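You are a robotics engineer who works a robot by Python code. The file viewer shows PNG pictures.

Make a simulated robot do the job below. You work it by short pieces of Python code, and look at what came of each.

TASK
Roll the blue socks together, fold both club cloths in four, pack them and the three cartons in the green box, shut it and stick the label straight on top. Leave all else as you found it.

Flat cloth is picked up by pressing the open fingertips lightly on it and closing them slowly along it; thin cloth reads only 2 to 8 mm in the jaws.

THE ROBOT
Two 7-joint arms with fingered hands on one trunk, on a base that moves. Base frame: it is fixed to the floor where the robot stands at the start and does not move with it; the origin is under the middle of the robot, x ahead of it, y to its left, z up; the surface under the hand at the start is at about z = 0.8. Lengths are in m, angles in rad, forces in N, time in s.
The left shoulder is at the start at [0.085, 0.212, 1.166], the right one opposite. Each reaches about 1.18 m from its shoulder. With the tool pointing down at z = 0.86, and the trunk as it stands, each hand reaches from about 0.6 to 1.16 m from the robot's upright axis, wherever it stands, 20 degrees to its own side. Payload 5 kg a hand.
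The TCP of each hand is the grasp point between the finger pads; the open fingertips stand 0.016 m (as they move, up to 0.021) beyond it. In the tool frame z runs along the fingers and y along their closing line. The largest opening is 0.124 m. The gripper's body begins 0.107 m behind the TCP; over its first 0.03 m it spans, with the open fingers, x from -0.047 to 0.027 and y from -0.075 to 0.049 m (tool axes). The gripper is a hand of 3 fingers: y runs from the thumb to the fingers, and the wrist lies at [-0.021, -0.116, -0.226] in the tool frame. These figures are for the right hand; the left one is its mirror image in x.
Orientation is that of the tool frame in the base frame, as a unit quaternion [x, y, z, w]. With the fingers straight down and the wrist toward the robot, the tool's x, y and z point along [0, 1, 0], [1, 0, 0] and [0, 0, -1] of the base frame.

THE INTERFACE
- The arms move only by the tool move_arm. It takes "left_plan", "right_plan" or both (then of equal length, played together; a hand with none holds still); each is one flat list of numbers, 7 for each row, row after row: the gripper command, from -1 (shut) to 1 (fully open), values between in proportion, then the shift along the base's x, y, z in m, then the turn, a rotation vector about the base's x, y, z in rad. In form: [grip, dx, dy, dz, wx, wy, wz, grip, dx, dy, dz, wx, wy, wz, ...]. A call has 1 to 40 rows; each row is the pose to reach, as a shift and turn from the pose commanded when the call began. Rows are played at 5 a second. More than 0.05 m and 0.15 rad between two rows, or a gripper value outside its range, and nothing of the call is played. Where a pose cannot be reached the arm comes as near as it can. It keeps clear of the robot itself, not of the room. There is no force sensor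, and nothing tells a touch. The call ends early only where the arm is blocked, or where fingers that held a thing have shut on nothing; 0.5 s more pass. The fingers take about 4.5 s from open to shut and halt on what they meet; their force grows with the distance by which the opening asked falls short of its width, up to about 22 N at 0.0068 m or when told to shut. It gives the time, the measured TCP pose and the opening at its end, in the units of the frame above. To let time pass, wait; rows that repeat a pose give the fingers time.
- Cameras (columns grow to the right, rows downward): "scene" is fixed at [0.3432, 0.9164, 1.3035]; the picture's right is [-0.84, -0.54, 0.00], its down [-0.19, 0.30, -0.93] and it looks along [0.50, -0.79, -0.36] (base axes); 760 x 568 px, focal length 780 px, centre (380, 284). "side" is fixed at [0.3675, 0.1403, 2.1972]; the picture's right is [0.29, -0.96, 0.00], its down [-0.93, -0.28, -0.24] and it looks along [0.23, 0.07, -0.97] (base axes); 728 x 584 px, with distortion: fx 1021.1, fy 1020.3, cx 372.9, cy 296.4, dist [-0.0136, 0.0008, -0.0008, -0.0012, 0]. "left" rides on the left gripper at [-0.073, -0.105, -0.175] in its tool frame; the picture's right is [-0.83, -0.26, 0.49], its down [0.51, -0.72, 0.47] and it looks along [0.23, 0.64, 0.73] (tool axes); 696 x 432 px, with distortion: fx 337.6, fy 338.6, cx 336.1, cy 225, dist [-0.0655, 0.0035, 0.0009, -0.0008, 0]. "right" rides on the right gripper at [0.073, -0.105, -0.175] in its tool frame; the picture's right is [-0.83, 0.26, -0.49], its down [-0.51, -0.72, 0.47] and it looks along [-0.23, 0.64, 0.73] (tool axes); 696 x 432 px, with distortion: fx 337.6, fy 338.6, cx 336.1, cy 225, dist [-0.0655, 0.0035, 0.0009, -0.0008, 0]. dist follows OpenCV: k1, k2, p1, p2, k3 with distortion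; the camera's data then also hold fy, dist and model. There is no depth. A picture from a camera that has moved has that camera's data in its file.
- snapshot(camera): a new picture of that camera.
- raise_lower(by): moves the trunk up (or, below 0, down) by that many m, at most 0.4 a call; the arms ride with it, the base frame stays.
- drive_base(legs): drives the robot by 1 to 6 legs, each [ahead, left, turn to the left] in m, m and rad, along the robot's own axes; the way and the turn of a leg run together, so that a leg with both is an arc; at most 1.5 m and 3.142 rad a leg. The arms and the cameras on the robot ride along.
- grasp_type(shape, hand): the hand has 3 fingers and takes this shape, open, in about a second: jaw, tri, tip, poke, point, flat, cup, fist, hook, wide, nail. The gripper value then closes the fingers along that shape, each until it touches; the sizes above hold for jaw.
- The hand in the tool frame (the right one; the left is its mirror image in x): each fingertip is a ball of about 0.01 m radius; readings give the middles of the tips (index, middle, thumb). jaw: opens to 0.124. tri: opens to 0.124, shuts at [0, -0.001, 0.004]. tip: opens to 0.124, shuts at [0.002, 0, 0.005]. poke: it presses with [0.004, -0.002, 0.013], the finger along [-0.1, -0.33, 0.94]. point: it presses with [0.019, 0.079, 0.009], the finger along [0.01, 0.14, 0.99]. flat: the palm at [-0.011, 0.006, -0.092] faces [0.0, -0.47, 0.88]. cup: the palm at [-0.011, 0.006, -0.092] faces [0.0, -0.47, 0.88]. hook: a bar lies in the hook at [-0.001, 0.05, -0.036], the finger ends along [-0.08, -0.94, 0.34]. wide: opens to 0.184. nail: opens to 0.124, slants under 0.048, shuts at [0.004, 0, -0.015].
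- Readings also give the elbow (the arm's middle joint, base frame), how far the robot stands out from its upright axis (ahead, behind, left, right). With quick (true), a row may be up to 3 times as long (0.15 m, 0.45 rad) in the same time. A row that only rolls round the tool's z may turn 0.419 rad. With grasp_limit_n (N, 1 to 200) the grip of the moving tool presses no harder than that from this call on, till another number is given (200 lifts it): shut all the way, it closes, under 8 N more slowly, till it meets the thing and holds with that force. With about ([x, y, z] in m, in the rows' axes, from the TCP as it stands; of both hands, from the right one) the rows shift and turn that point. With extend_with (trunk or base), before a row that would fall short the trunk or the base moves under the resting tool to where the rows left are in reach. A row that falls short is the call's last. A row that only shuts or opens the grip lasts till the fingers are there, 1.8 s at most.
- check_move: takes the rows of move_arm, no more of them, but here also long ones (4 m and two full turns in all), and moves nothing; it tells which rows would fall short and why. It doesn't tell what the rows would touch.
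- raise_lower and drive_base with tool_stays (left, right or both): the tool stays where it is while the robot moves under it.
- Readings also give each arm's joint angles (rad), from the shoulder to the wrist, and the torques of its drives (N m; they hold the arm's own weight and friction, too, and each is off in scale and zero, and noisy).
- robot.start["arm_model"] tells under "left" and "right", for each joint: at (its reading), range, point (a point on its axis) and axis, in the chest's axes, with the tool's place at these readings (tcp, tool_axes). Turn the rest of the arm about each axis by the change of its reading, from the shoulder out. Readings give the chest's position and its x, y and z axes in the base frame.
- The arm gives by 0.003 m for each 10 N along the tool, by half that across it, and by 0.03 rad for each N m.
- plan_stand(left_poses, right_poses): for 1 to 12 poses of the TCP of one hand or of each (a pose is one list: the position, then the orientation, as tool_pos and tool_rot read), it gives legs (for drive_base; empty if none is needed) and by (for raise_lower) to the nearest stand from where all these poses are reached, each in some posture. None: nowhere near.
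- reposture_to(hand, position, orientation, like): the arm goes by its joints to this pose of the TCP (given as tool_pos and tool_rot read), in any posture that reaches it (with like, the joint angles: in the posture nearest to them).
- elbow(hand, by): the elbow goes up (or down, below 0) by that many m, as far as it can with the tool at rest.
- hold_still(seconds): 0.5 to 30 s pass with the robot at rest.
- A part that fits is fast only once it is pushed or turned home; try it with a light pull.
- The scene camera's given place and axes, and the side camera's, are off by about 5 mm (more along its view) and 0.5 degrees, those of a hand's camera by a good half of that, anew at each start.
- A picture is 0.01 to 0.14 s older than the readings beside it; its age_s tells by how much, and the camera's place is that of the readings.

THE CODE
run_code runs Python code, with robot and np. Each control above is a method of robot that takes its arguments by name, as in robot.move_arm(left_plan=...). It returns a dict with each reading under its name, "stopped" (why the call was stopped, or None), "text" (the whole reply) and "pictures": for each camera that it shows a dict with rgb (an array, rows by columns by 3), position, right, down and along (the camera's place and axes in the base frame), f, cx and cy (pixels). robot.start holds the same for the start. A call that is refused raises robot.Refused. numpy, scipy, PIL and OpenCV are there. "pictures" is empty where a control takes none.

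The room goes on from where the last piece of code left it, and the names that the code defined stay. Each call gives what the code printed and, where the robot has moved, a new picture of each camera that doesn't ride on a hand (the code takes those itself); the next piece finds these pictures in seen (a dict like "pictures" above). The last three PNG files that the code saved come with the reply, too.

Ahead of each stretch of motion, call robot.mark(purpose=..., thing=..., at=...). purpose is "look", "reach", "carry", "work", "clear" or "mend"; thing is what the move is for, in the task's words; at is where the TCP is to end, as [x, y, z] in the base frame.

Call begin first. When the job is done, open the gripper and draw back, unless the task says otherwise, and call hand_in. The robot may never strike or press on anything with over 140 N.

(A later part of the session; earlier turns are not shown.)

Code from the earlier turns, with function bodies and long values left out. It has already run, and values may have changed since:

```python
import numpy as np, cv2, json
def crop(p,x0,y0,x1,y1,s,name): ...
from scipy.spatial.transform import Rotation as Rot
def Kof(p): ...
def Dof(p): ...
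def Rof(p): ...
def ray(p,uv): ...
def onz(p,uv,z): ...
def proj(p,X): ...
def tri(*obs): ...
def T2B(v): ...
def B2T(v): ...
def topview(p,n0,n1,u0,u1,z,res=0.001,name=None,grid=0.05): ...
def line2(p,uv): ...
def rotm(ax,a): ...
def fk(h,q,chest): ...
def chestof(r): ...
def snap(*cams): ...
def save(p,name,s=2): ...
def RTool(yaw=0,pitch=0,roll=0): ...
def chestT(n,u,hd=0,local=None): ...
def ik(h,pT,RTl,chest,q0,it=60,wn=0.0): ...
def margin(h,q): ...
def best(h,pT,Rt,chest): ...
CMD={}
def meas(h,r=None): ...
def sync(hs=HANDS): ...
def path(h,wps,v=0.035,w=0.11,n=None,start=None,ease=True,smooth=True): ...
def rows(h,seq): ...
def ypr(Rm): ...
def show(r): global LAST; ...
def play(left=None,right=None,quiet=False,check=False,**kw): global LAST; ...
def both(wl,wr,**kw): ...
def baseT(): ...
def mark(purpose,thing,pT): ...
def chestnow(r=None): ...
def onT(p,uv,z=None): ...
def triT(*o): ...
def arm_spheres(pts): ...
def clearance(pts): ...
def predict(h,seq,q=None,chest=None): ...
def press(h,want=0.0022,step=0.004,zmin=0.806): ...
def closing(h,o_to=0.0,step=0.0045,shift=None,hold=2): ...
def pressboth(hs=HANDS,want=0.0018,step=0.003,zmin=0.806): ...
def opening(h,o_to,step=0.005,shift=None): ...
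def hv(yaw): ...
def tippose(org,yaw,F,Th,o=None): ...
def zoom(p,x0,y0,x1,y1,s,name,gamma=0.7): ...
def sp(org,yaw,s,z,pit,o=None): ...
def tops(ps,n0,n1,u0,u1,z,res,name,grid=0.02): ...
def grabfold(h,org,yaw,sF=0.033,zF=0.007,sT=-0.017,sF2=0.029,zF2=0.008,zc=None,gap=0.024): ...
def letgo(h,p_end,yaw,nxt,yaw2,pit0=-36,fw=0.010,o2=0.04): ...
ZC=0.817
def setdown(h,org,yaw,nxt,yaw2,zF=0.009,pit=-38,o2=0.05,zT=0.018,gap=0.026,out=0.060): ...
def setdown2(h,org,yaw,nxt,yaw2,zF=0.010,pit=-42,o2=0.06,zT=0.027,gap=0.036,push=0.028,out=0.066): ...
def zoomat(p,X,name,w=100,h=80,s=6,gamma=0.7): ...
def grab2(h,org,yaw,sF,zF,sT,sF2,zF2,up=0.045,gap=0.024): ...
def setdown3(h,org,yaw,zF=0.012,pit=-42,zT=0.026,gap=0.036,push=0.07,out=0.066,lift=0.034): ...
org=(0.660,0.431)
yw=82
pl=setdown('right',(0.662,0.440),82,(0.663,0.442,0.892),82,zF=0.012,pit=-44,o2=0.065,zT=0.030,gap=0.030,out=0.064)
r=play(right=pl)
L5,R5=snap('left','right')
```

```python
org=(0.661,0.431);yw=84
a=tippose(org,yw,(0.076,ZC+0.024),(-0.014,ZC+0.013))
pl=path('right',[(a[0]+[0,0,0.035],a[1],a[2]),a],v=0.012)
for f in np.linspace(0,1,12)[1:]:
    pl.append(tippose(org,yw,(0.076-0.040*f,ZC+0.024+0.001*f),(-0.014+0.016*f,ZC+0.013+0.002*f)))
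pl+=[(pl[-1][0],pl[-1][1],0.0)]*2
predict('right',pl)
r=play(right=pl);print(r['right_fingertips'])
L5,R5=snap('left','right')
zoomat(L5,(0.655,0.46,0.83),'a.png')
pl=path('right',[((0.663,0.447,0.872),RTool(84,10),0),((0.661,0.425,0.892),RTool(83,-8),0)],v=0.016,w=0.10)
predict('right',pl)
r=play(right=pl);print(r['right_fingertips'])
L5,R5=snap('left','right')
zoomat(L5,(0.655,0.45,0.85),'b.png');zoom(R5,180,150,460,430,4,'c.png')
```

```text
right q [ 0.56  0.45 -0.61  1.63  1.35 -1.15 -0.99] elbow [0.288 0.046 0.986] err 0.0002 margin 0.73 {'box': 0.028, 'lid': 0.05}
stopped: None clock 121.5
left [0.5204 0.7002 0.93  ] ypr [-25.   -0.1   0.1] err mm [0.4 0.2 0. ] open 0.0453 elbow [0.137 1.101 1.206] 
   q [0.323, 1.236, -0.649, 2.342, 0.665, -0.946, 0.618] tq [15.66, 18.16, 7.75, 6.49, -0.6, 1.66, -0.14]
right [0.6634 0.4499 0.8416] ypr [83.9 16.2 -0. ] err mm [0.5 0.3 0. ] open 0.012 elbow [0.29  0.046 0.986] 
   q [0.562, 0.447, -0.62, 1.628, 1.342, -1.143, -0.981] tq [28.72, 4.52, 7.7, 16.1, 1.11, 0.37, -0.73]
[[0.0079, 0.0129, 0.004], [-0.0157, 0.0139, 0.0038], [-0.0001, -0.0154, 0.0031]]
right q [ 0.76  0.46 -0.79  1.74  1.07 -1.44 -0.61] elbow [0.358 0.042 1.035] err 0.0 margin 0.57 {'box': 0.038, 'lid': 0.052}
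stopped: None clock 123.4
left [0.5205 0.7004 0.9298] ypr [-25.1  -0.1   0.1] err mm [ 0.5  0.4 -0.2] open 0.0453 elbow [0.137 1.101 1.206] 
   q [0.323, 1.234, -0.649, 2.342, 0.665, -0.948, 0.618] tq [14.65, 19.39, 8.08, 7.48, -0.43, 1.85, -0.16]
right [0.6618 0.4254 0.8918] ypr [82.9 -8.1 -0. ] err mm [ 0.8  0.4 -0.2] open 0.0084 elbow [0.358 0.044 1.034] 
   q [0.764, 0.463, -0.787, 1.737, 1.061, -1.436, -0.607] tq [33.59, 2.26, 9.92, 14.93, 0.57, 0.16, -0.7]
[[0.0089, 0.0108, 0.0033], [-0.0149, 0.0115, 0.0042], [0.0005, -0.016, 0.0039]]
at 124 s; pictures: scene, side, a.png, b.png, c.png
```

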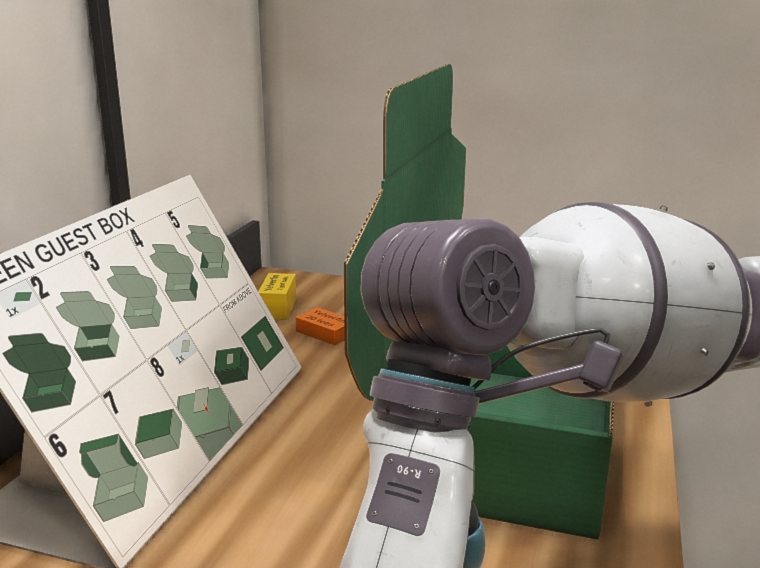

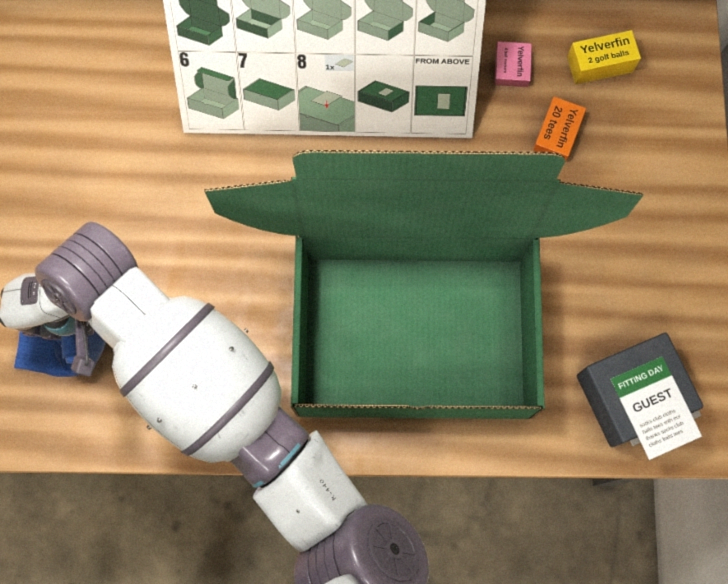

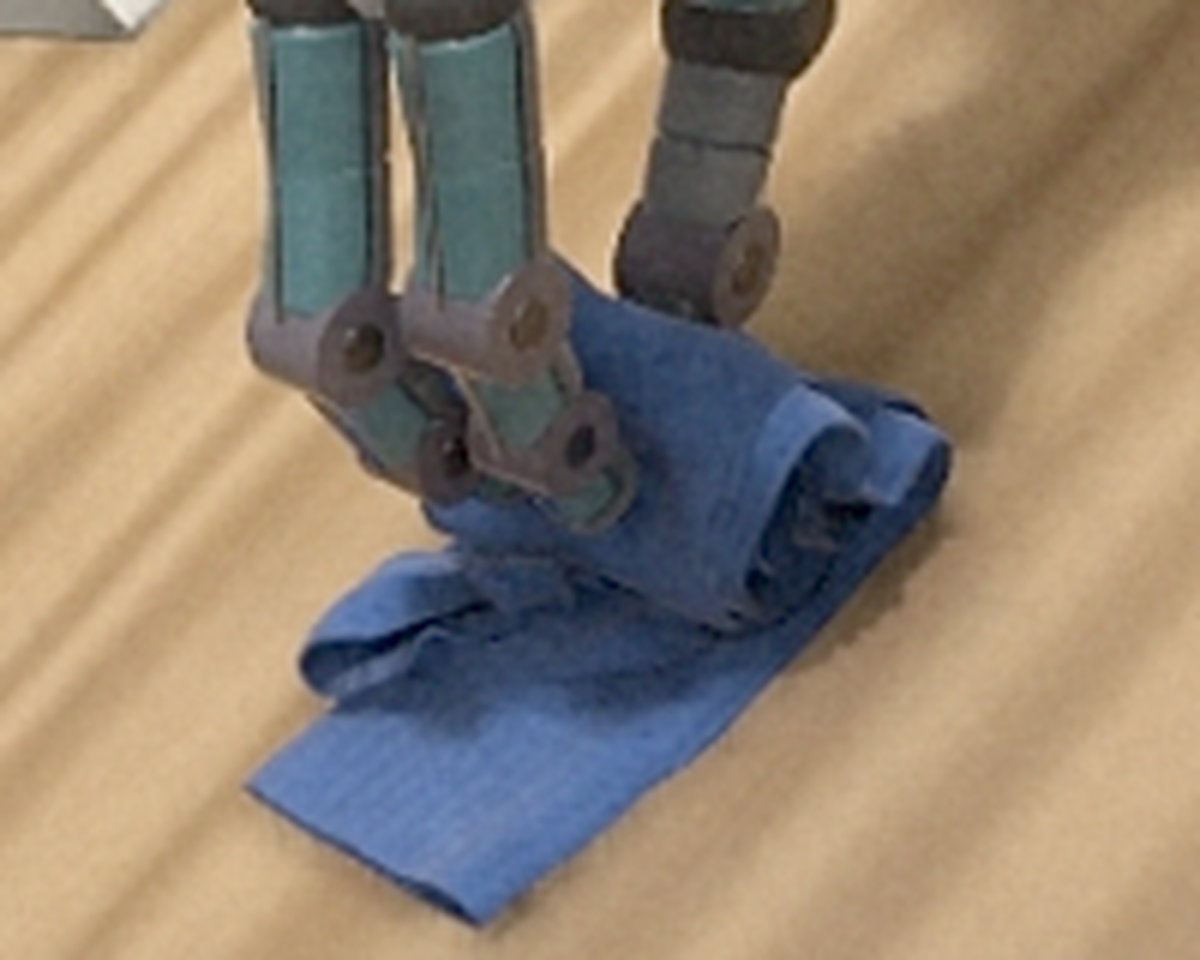

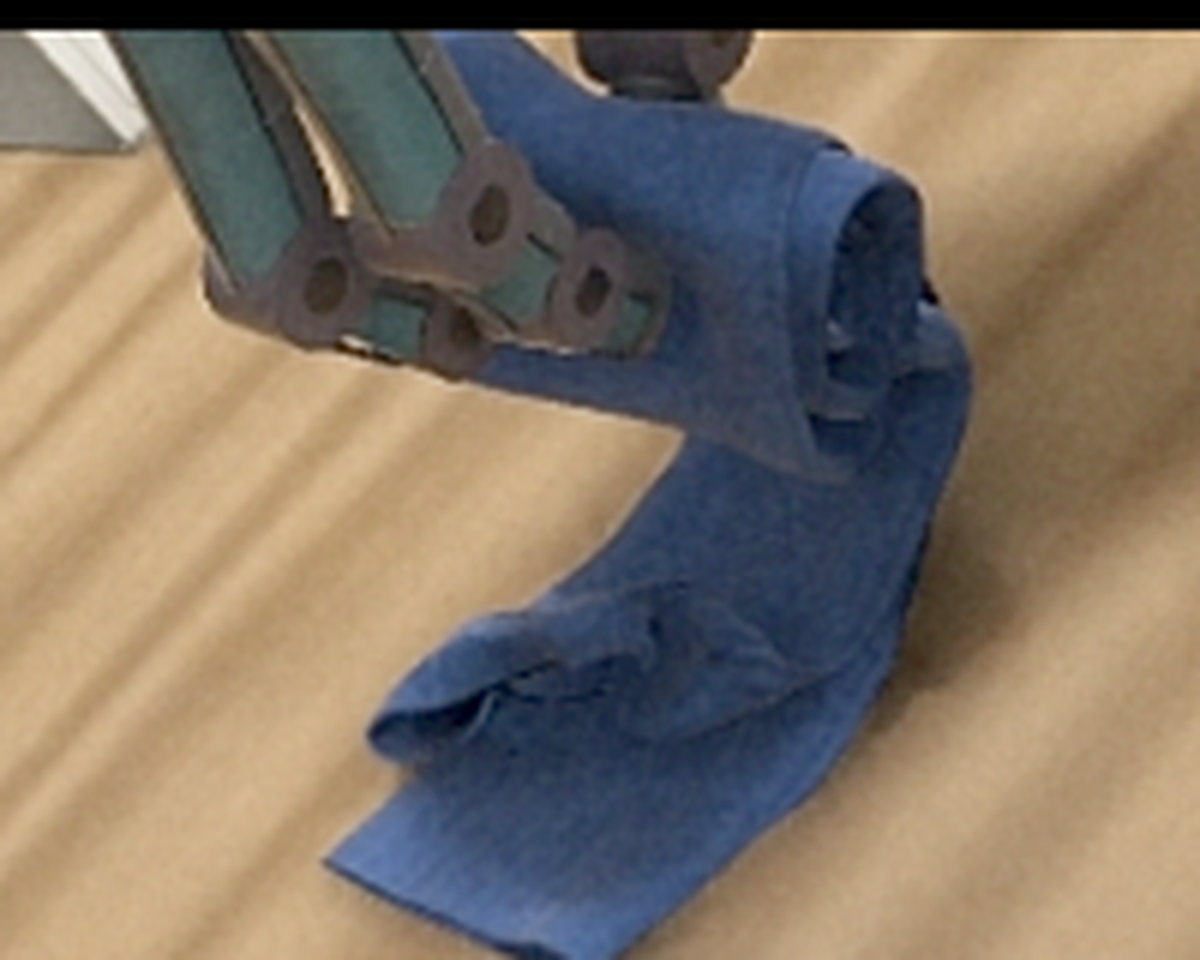

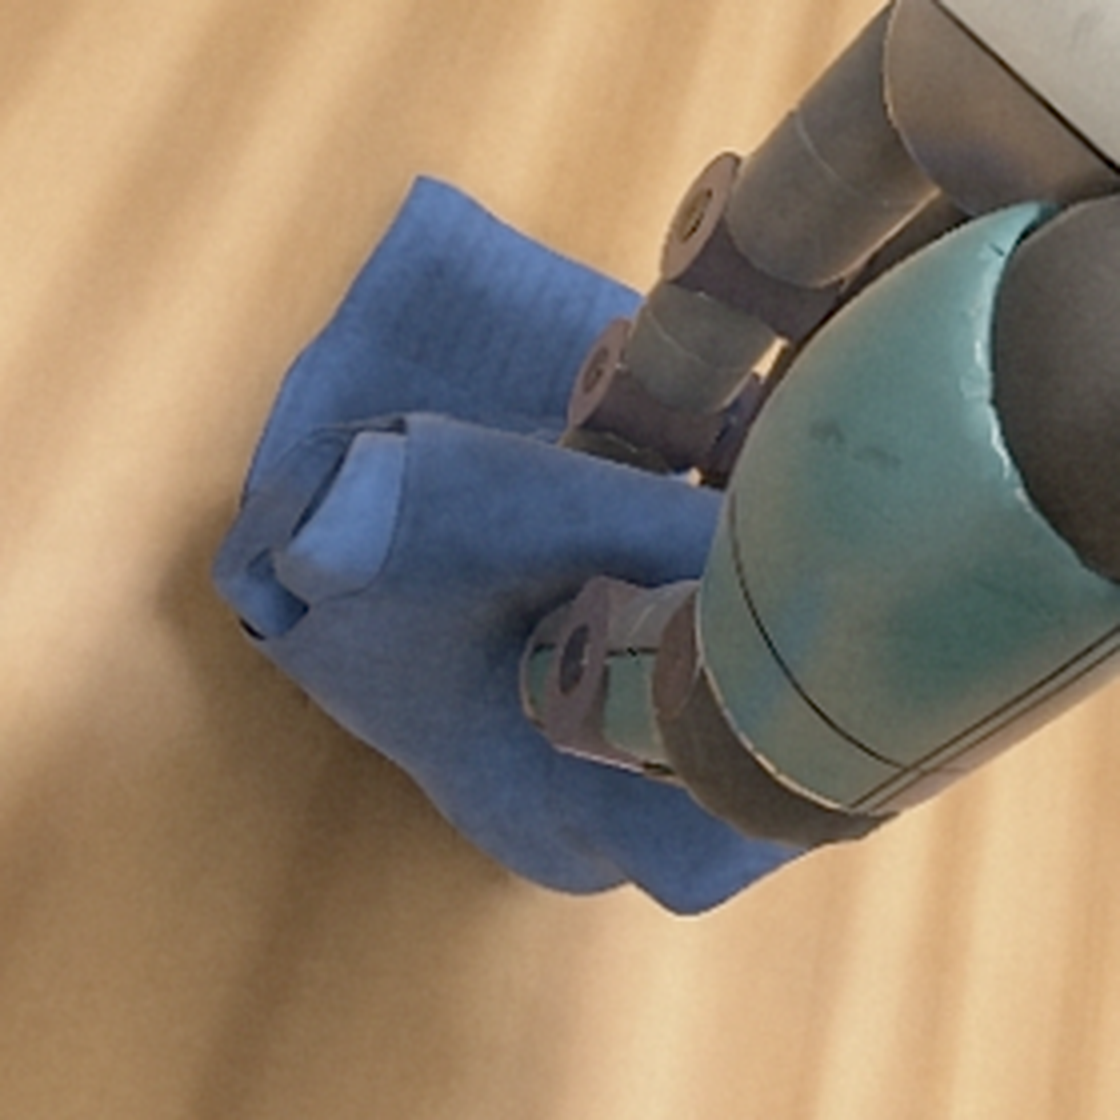

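```python
CM=CMD['right']
pre=path('right',[((0.657,0.398,0.872),RTool(83,-28),0),((0.654,0.380,0.853),RTool(83,-42),0)],v=0.012,w=0.10)
CMD['right']=list(pre[-1]);pl=pre+setdown('right',(0.654,0.385),83,(0.656,0.39,0.892),83,zF=0.015,pit=-44,o2=0.07,zT=0.032,gap=0.030,out=0.064);CMD['right']=CM
predict('right',pl)
r=play(right=pl)
L5,R5=snap('left','right')
tops([L5,R5],0.54,0.78,0.30,0.54,0.82,0.0004,'a.png')
zoomat(L5,(0.655,0.42,0.82),'b.png');zoom(R5,180,150,460,430,4,'c.png')
```

```text
right q [ 0.65  0.57 -0.67  1.76  1.27 -1.27 -0.78] elbow [ 0.309 -0.005  1.028] err 0.0001 margin 0.22 {'box': 0.079, 'lid': 0.049, 'flap': 0.115}
stopped: None clock 128.3
left [0.5203 0.7001 0.93  ] ypr [-25.   -0.1   0.1] err mm [0.3 0.1 0. ] open 0.0453 elbow [0.137 1.101 1.206] 
   q [0.323, 1.236, -0.649, 2.342, 0.665, -0.946, 0.618] tq [16.01, 18.43, 7.9, 7.14, -0.72, 1.66, -0.16]
right [0.6566 0.3898 0.8922] ypr [83.2  4.9 -0.1] err mm [ 0.6 -0.2  0.2] open 0.0678 elbow [ 0.309 -0.004  1.027] 
   q [0.651, 0.565, -0.667, 1.765, 1.262, -1.274, -0.777] tq [30.44, 7.17, 9.28, 14.61, 0.82, 0.35, -0.66]
at 128 s; pictures: scene, side, a.png, b.png, c.png
```

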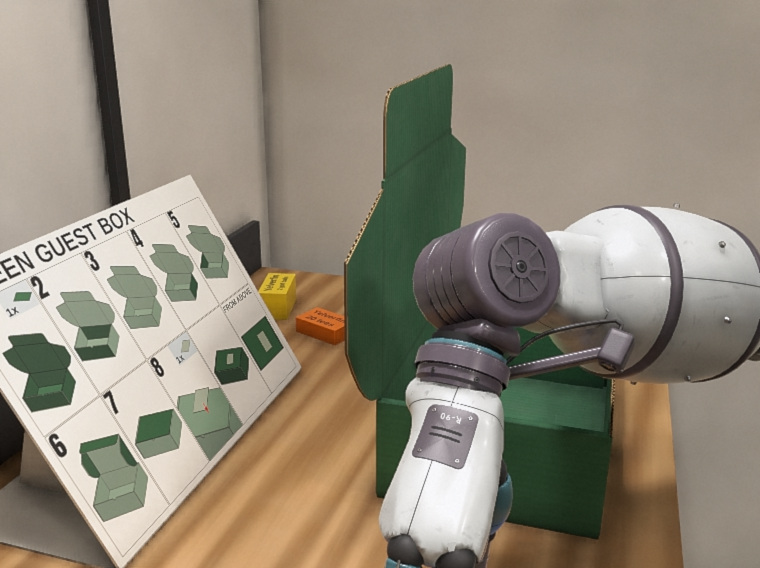

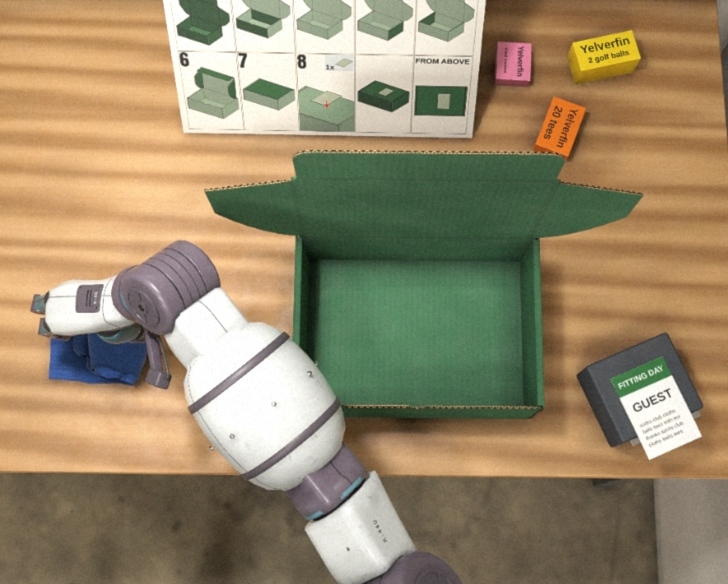

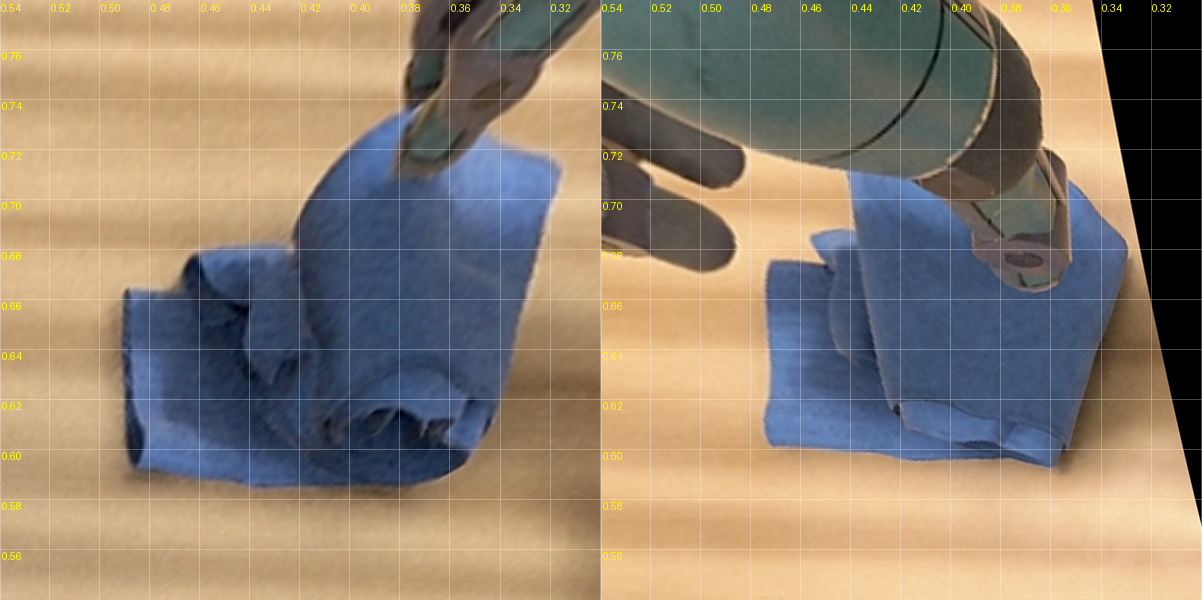

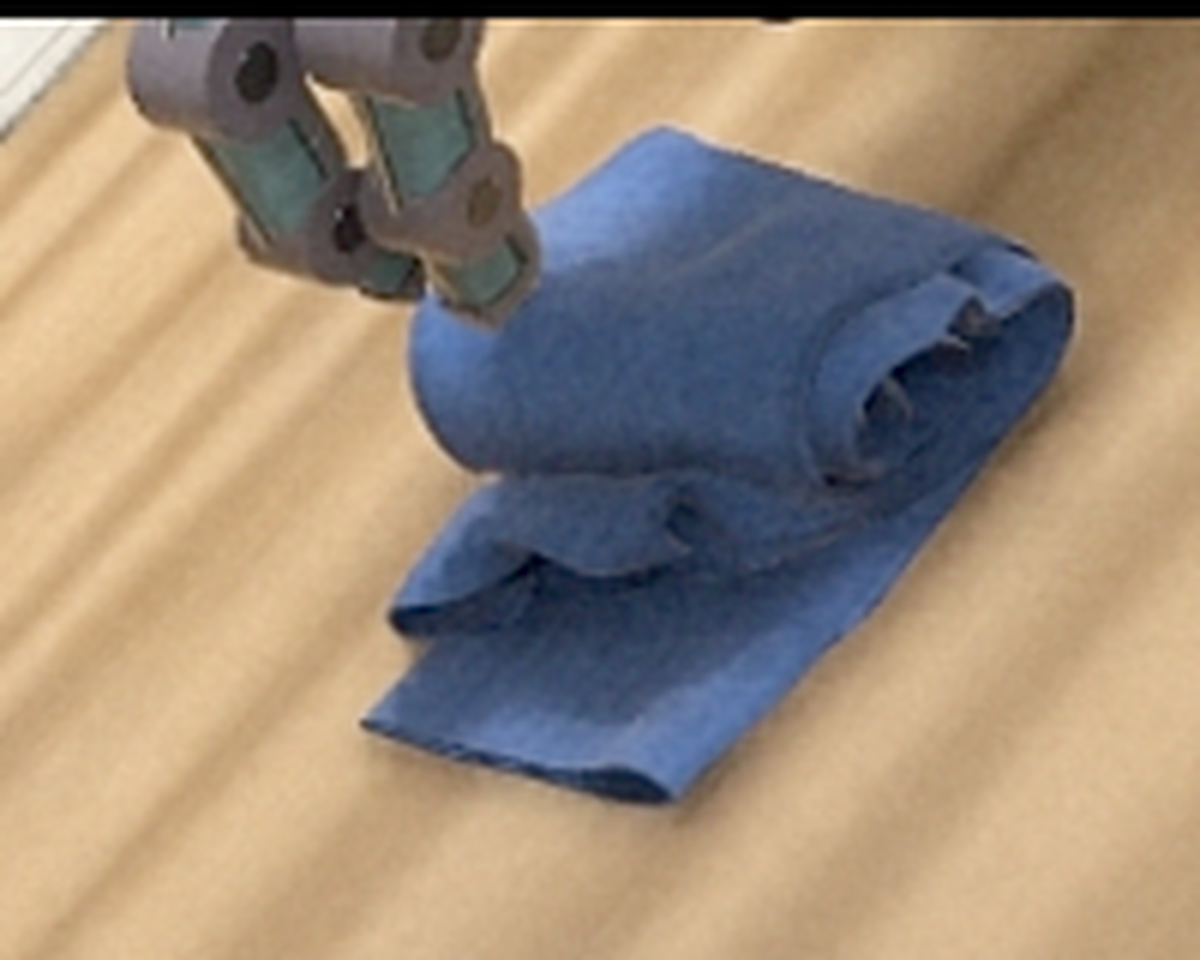

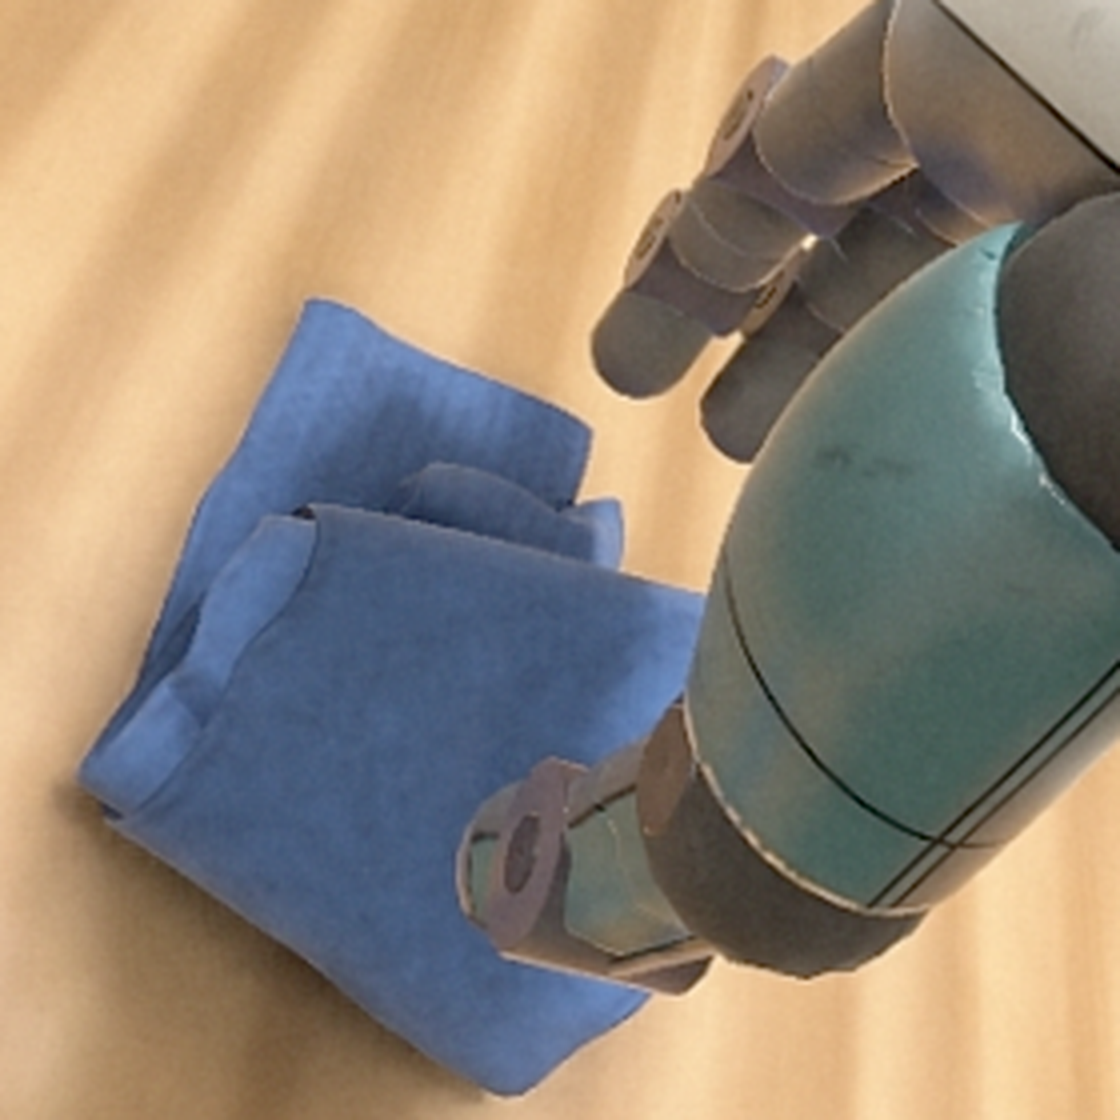

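```python
org=(0.648,0.338)
pl=grab2('right',org,84,0.108,0.016,-0.017,0.062,0.007,gap=0.032)
predict('right',pl)
r=play(right=pl);print(r['right_fingertips'])
L5,R5=snap('left','right')
zoomat(L5,(0.655,0.42,0.82),'b.png');zoom(R5,180,150,460,430,4,'c.png')
```

```text
right q [ 0.55  0.55 -0.62  1.65  1.38 -1.15 -1.01] elbow [0.273 0.    1.003] err 0.0002 margin 0.74 {'box': 0.025, 'lid': 0.049, 'flap': 0.11}
stopped: None clock 134.7
left [0.5203 0.7004 0.9298] ypr [-25.   -0.1   0.1] err mm [ 0.3  0.4 -0.2] open 0.0453 elbow [0.137 1.101 1.206] 
   q [0.323, 1.236, -0.649, 2.34, 0.665, -0.946, 0.618] tq [15.87, 18.86, 8.02, 6.82, -0.44, 1.79, -0.22]
right [0.6536 0.3845 0.8253] ypr [83.8 12.3 -0. ] err mm [0.8 0.7 0.2] open 0.021 elbow [0.274 0.    1.003] 
   q [0.546, 0.553, -0.625, 1.649, 1.375, -1.148, -1.007] tq [27.4, 9.89, 7.77, 15.09, 0.86, 0.12, -0.64]
[[0.0079, 0.0172, 0.0038], [-0.0162, 0.0189, 0.0039], [0.001, -0.0148, 0.0019]]
at 135 s; pictures: scene, side, b.png, c.png
```

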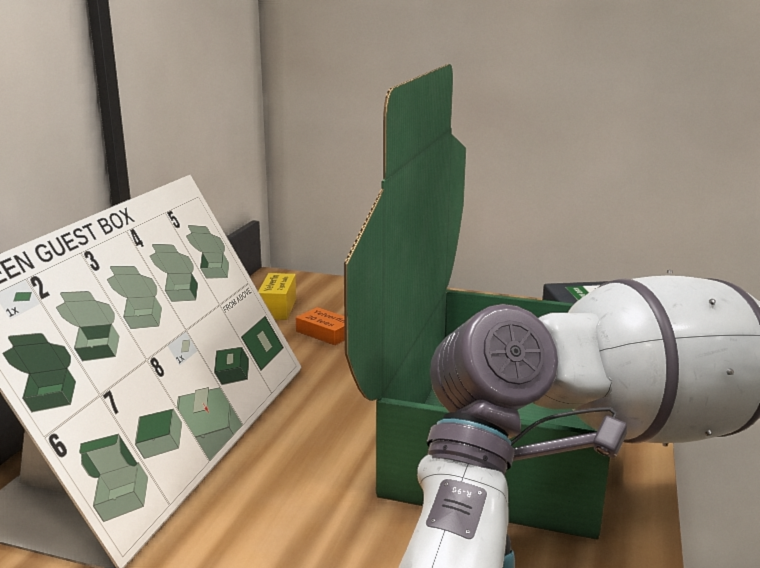

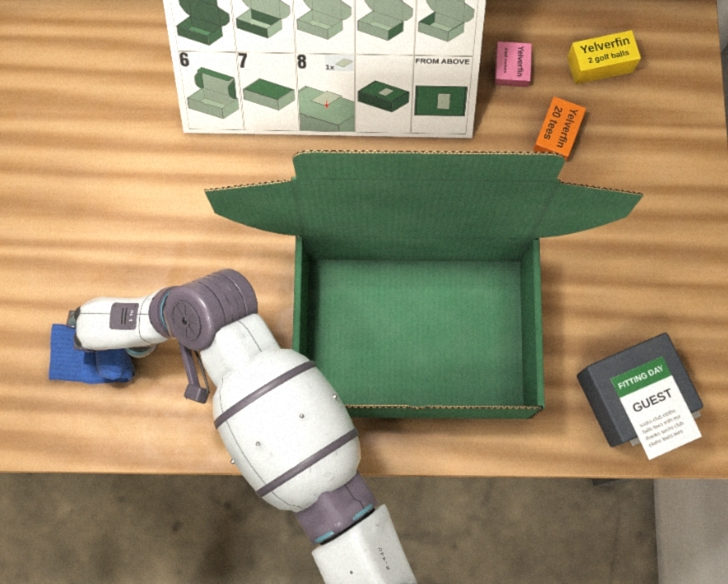

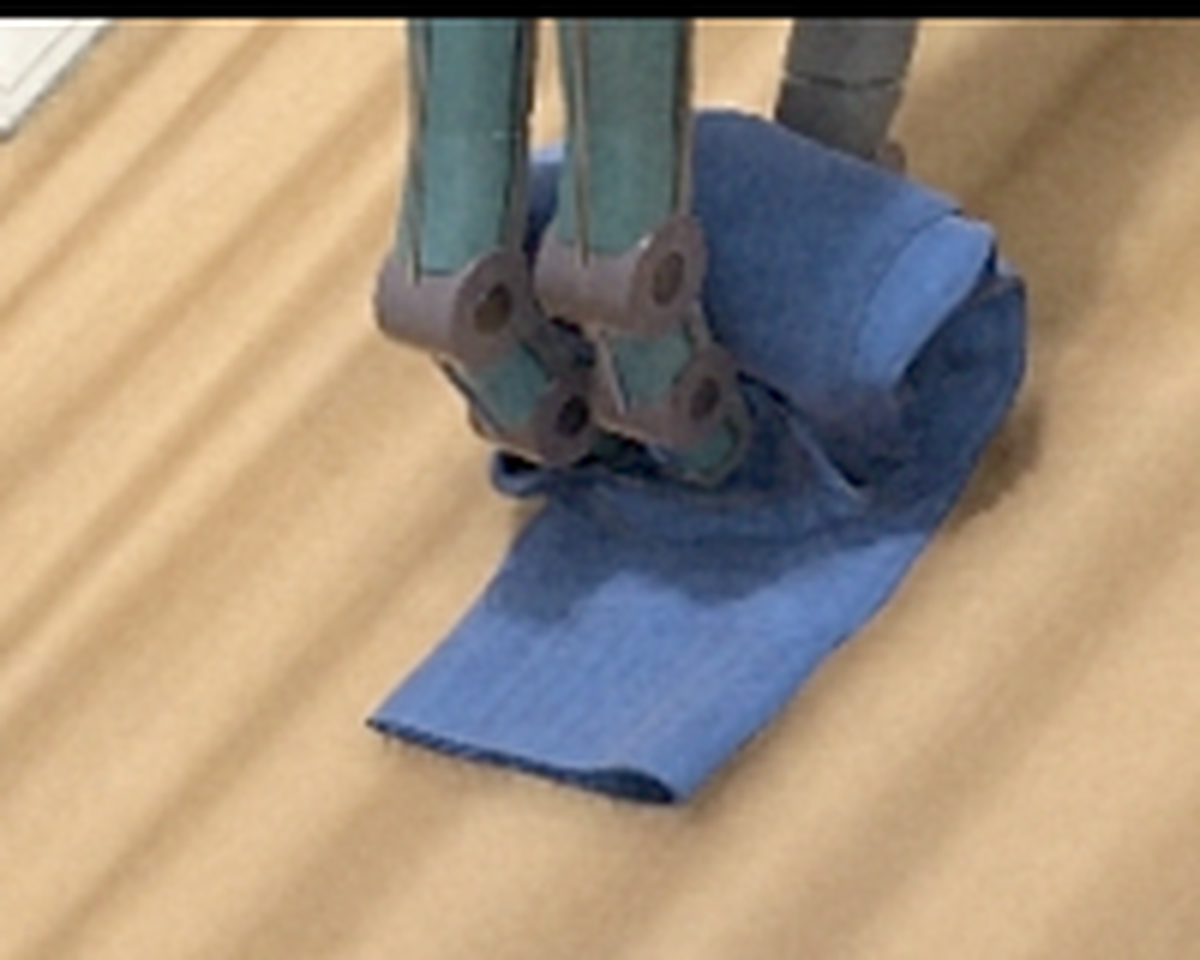

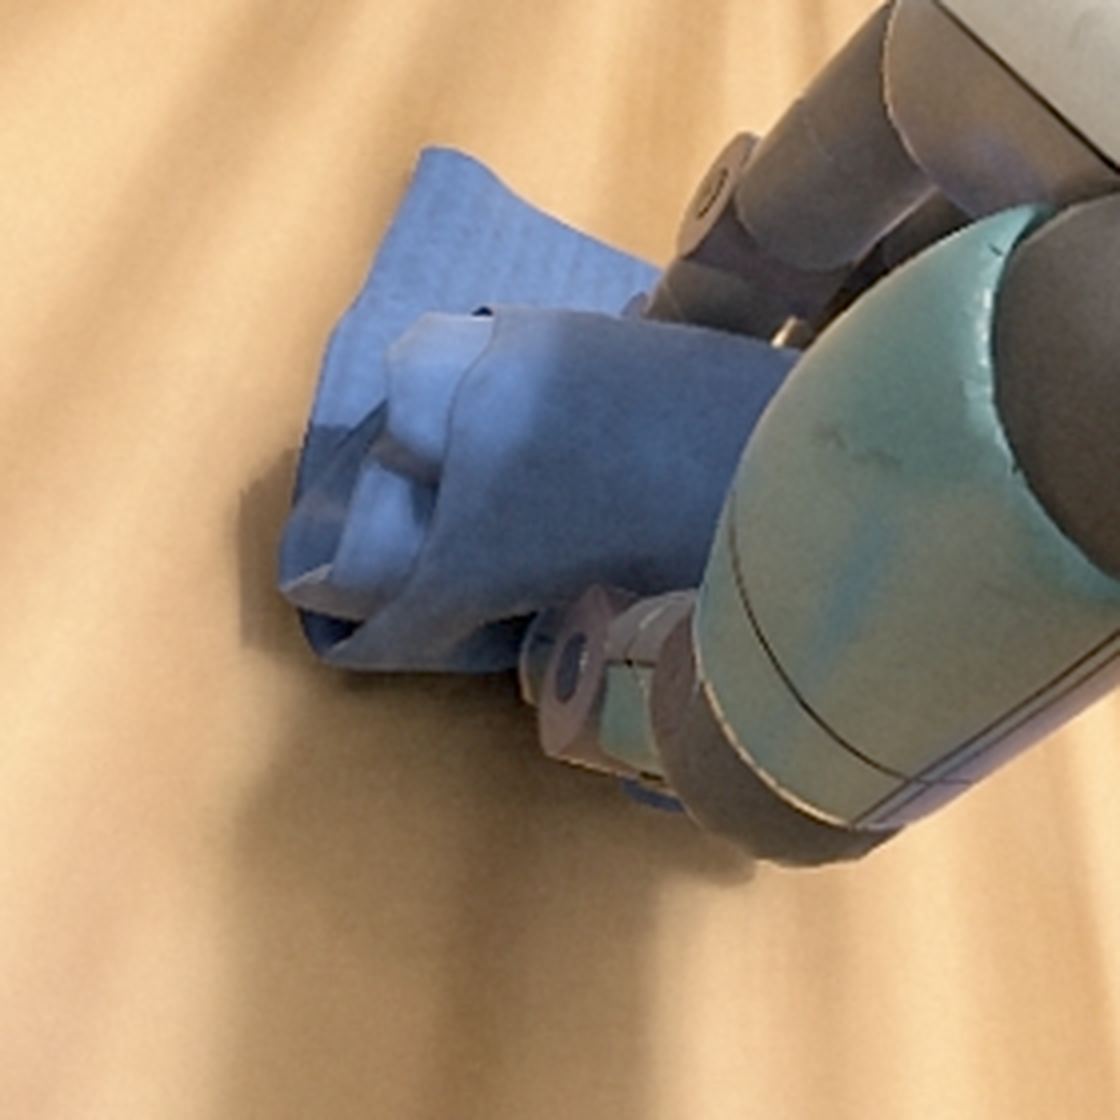

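```python
tail=setdown3('right',(0.644,0.425),92,zF=0.012,pit=-44,zT=0.032,gap=0.036,push=0.028)
pl=path('right',[((0.652,0.389,0.838),RTool(86,-3),0),((0.648,0.400,0.848),RTool(90,-26),0),tail[0]],v=0.012,w=0.10)+tail[1:]
pl+=path('right',[(pl[-1][0]+[0,0,0.036],RTool(92,0),0.07),((0.645,0.435,0.895),RTool(90,5),0.08)],v=0.015,start=pl[-1])
predict('right',pl)
r=play(right=pl)
L5,R5=snap('left','right')
tops([L5,R5],0.54,0.78,0.32,0.56,0.82,0.0004,'a.png')
zoomat(L5,(0.645,0.44,0.82),'b.png');zoom(R5,180,150,460,430,4,'c.png')
```

```text
right q [ 0.69  0.5  -0.72  1.74  1.28 -1.31 -0.83] elbow [0.331 0.024 1.025] err 0.0003 margin 0.22 {'box': 0.034, 'lid': 0.047}
Traceback (most recent call last):
  File "code43", line 6, in <module>
    r=play(right=pl)
  File "code11", line 55, in play
    r=robot.move_arm(**{h+'_plan':rows(h,s[i:i+40]) for h,s in seqs.items()},**kw)
Refused: row 13 steps farther than a row can; nothing moved
at 135 s; pictures: scene, side
```

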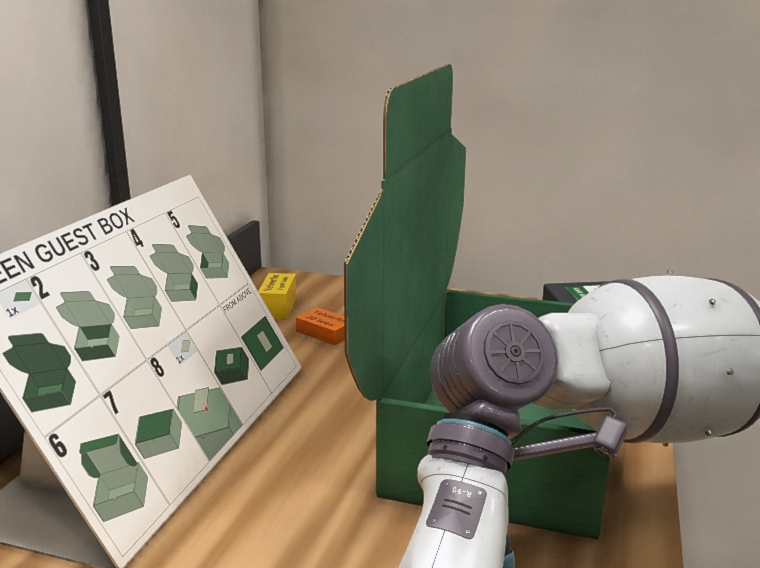

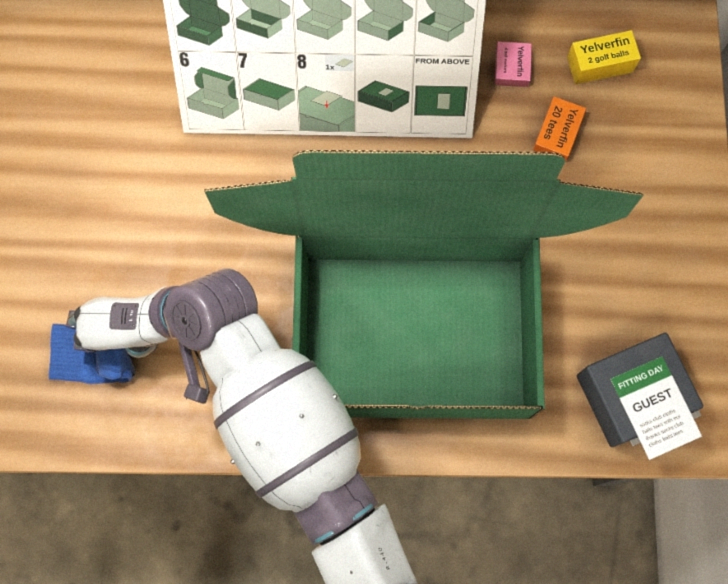

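```python
def densify(seqs,vmax=0.047,wmax=0.14):
    hs=list(seqs);N=len(seqs[hs[0]]);out={h:[] for h in hs};prev={h:CMD[h] for h in hs}
    for i in range(N):
        k=1
        for h in hs:
            a,b=prev[h],seqs[h][i]
            k=max(k,int(np.ceil(np.linalg.norm(b[0]-a[0])/vmax-1e-9)),int(np.ceil(Rot.from_matrix(b[1]@a[1].T).magnitude()/wmax-1e-9)))
        for h in hs:
            a,b=prev[h],seqs[h][i];rv=Rot.from_matrix(b[1]@a[1].T).as_rotvec()
            for j in range(1,k+1):
                f=j/k;out[h].append((a[0]+(b[0]-a[0])*f,Rot.from_rotvec(rv*f).as_matrix()@a[1],b[2]))
            prev[h]=b
    return out
def play(left=None,right=None,quiet=False,check=False,**kw):
    global LAST
    seqs={h:[(np.array(p,float),Rm,o) for p,Rm,o in s] for h,s in (('left',left),('right',right)) if s}
    N=max(len(s) for s in seqs.values())
    for h in seqs: seqs[h]+= [seqs[h][-1]]*(N-len(seqs[h]))
    if not kw.get('quick'): seqs=densify(seqs)
    N=max(len(s) for s in seqs.values())
    if check:
        print(robot.check_move(**{h+'_plan':rows(h,s[:: max(1,int(np.ceil(N/39)))]+[s[-1]]) for h,s in seqs.items()})['text']);return
    for i in range(0,N,40):
        r=robot.move_arm(**{h+'_plan':rows(h,s[i:i+40]) for h,s in seqs.items()},**kw)
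        LAST=r
        for h,s in seqs.items(): CMD[h]=list(s[i:i+40][-1])
        if r['stopped']:
            print('STOP',r['text']);show(r);return r
    if not quiet: show(r)
    return r
r=play(right=pl)
L5,R5=snap('left','right')
tops([L5,R5],0.54,0.78,0.32,0.56,0.82,0.0004,'a.png')
zoomat(L5,(0.645,0.44,0.82),'b.png');zoom(R5,180,150,460,430,4,'c.png')
```

```text
stopped: None clock 141.2
left [0.5204 0.7003 0.9299] ypr [-25.   -0.1   0.1] err mm [ 0.4  0.3 -0.1] open 0.0453 elbow [0.137 1.101 1.206] 
   q [0.323, 1.236, -0.649, 2.342, 0.665, -0.946, 0.618] tq [15.57, 18.76, 7.58, 6.22, -0.58, 1.7, -0.16]
right [0.645  0.4359 0.8949] ypr [89.9  4.8  0.1] err mm [-0.   0.9 -0.1] open 0.0801 elbow [0.331 0.027 1.022] 
   q [0.689, 0.497, -0.716, 1.744, 1.271, -1.325, -0.822] tq [31.99, 4.63, 9.23, 14.33, 0.87, 0.31, -0.56]
at 141 s; pictures: scene, side, a.png, b.png, c.png
```

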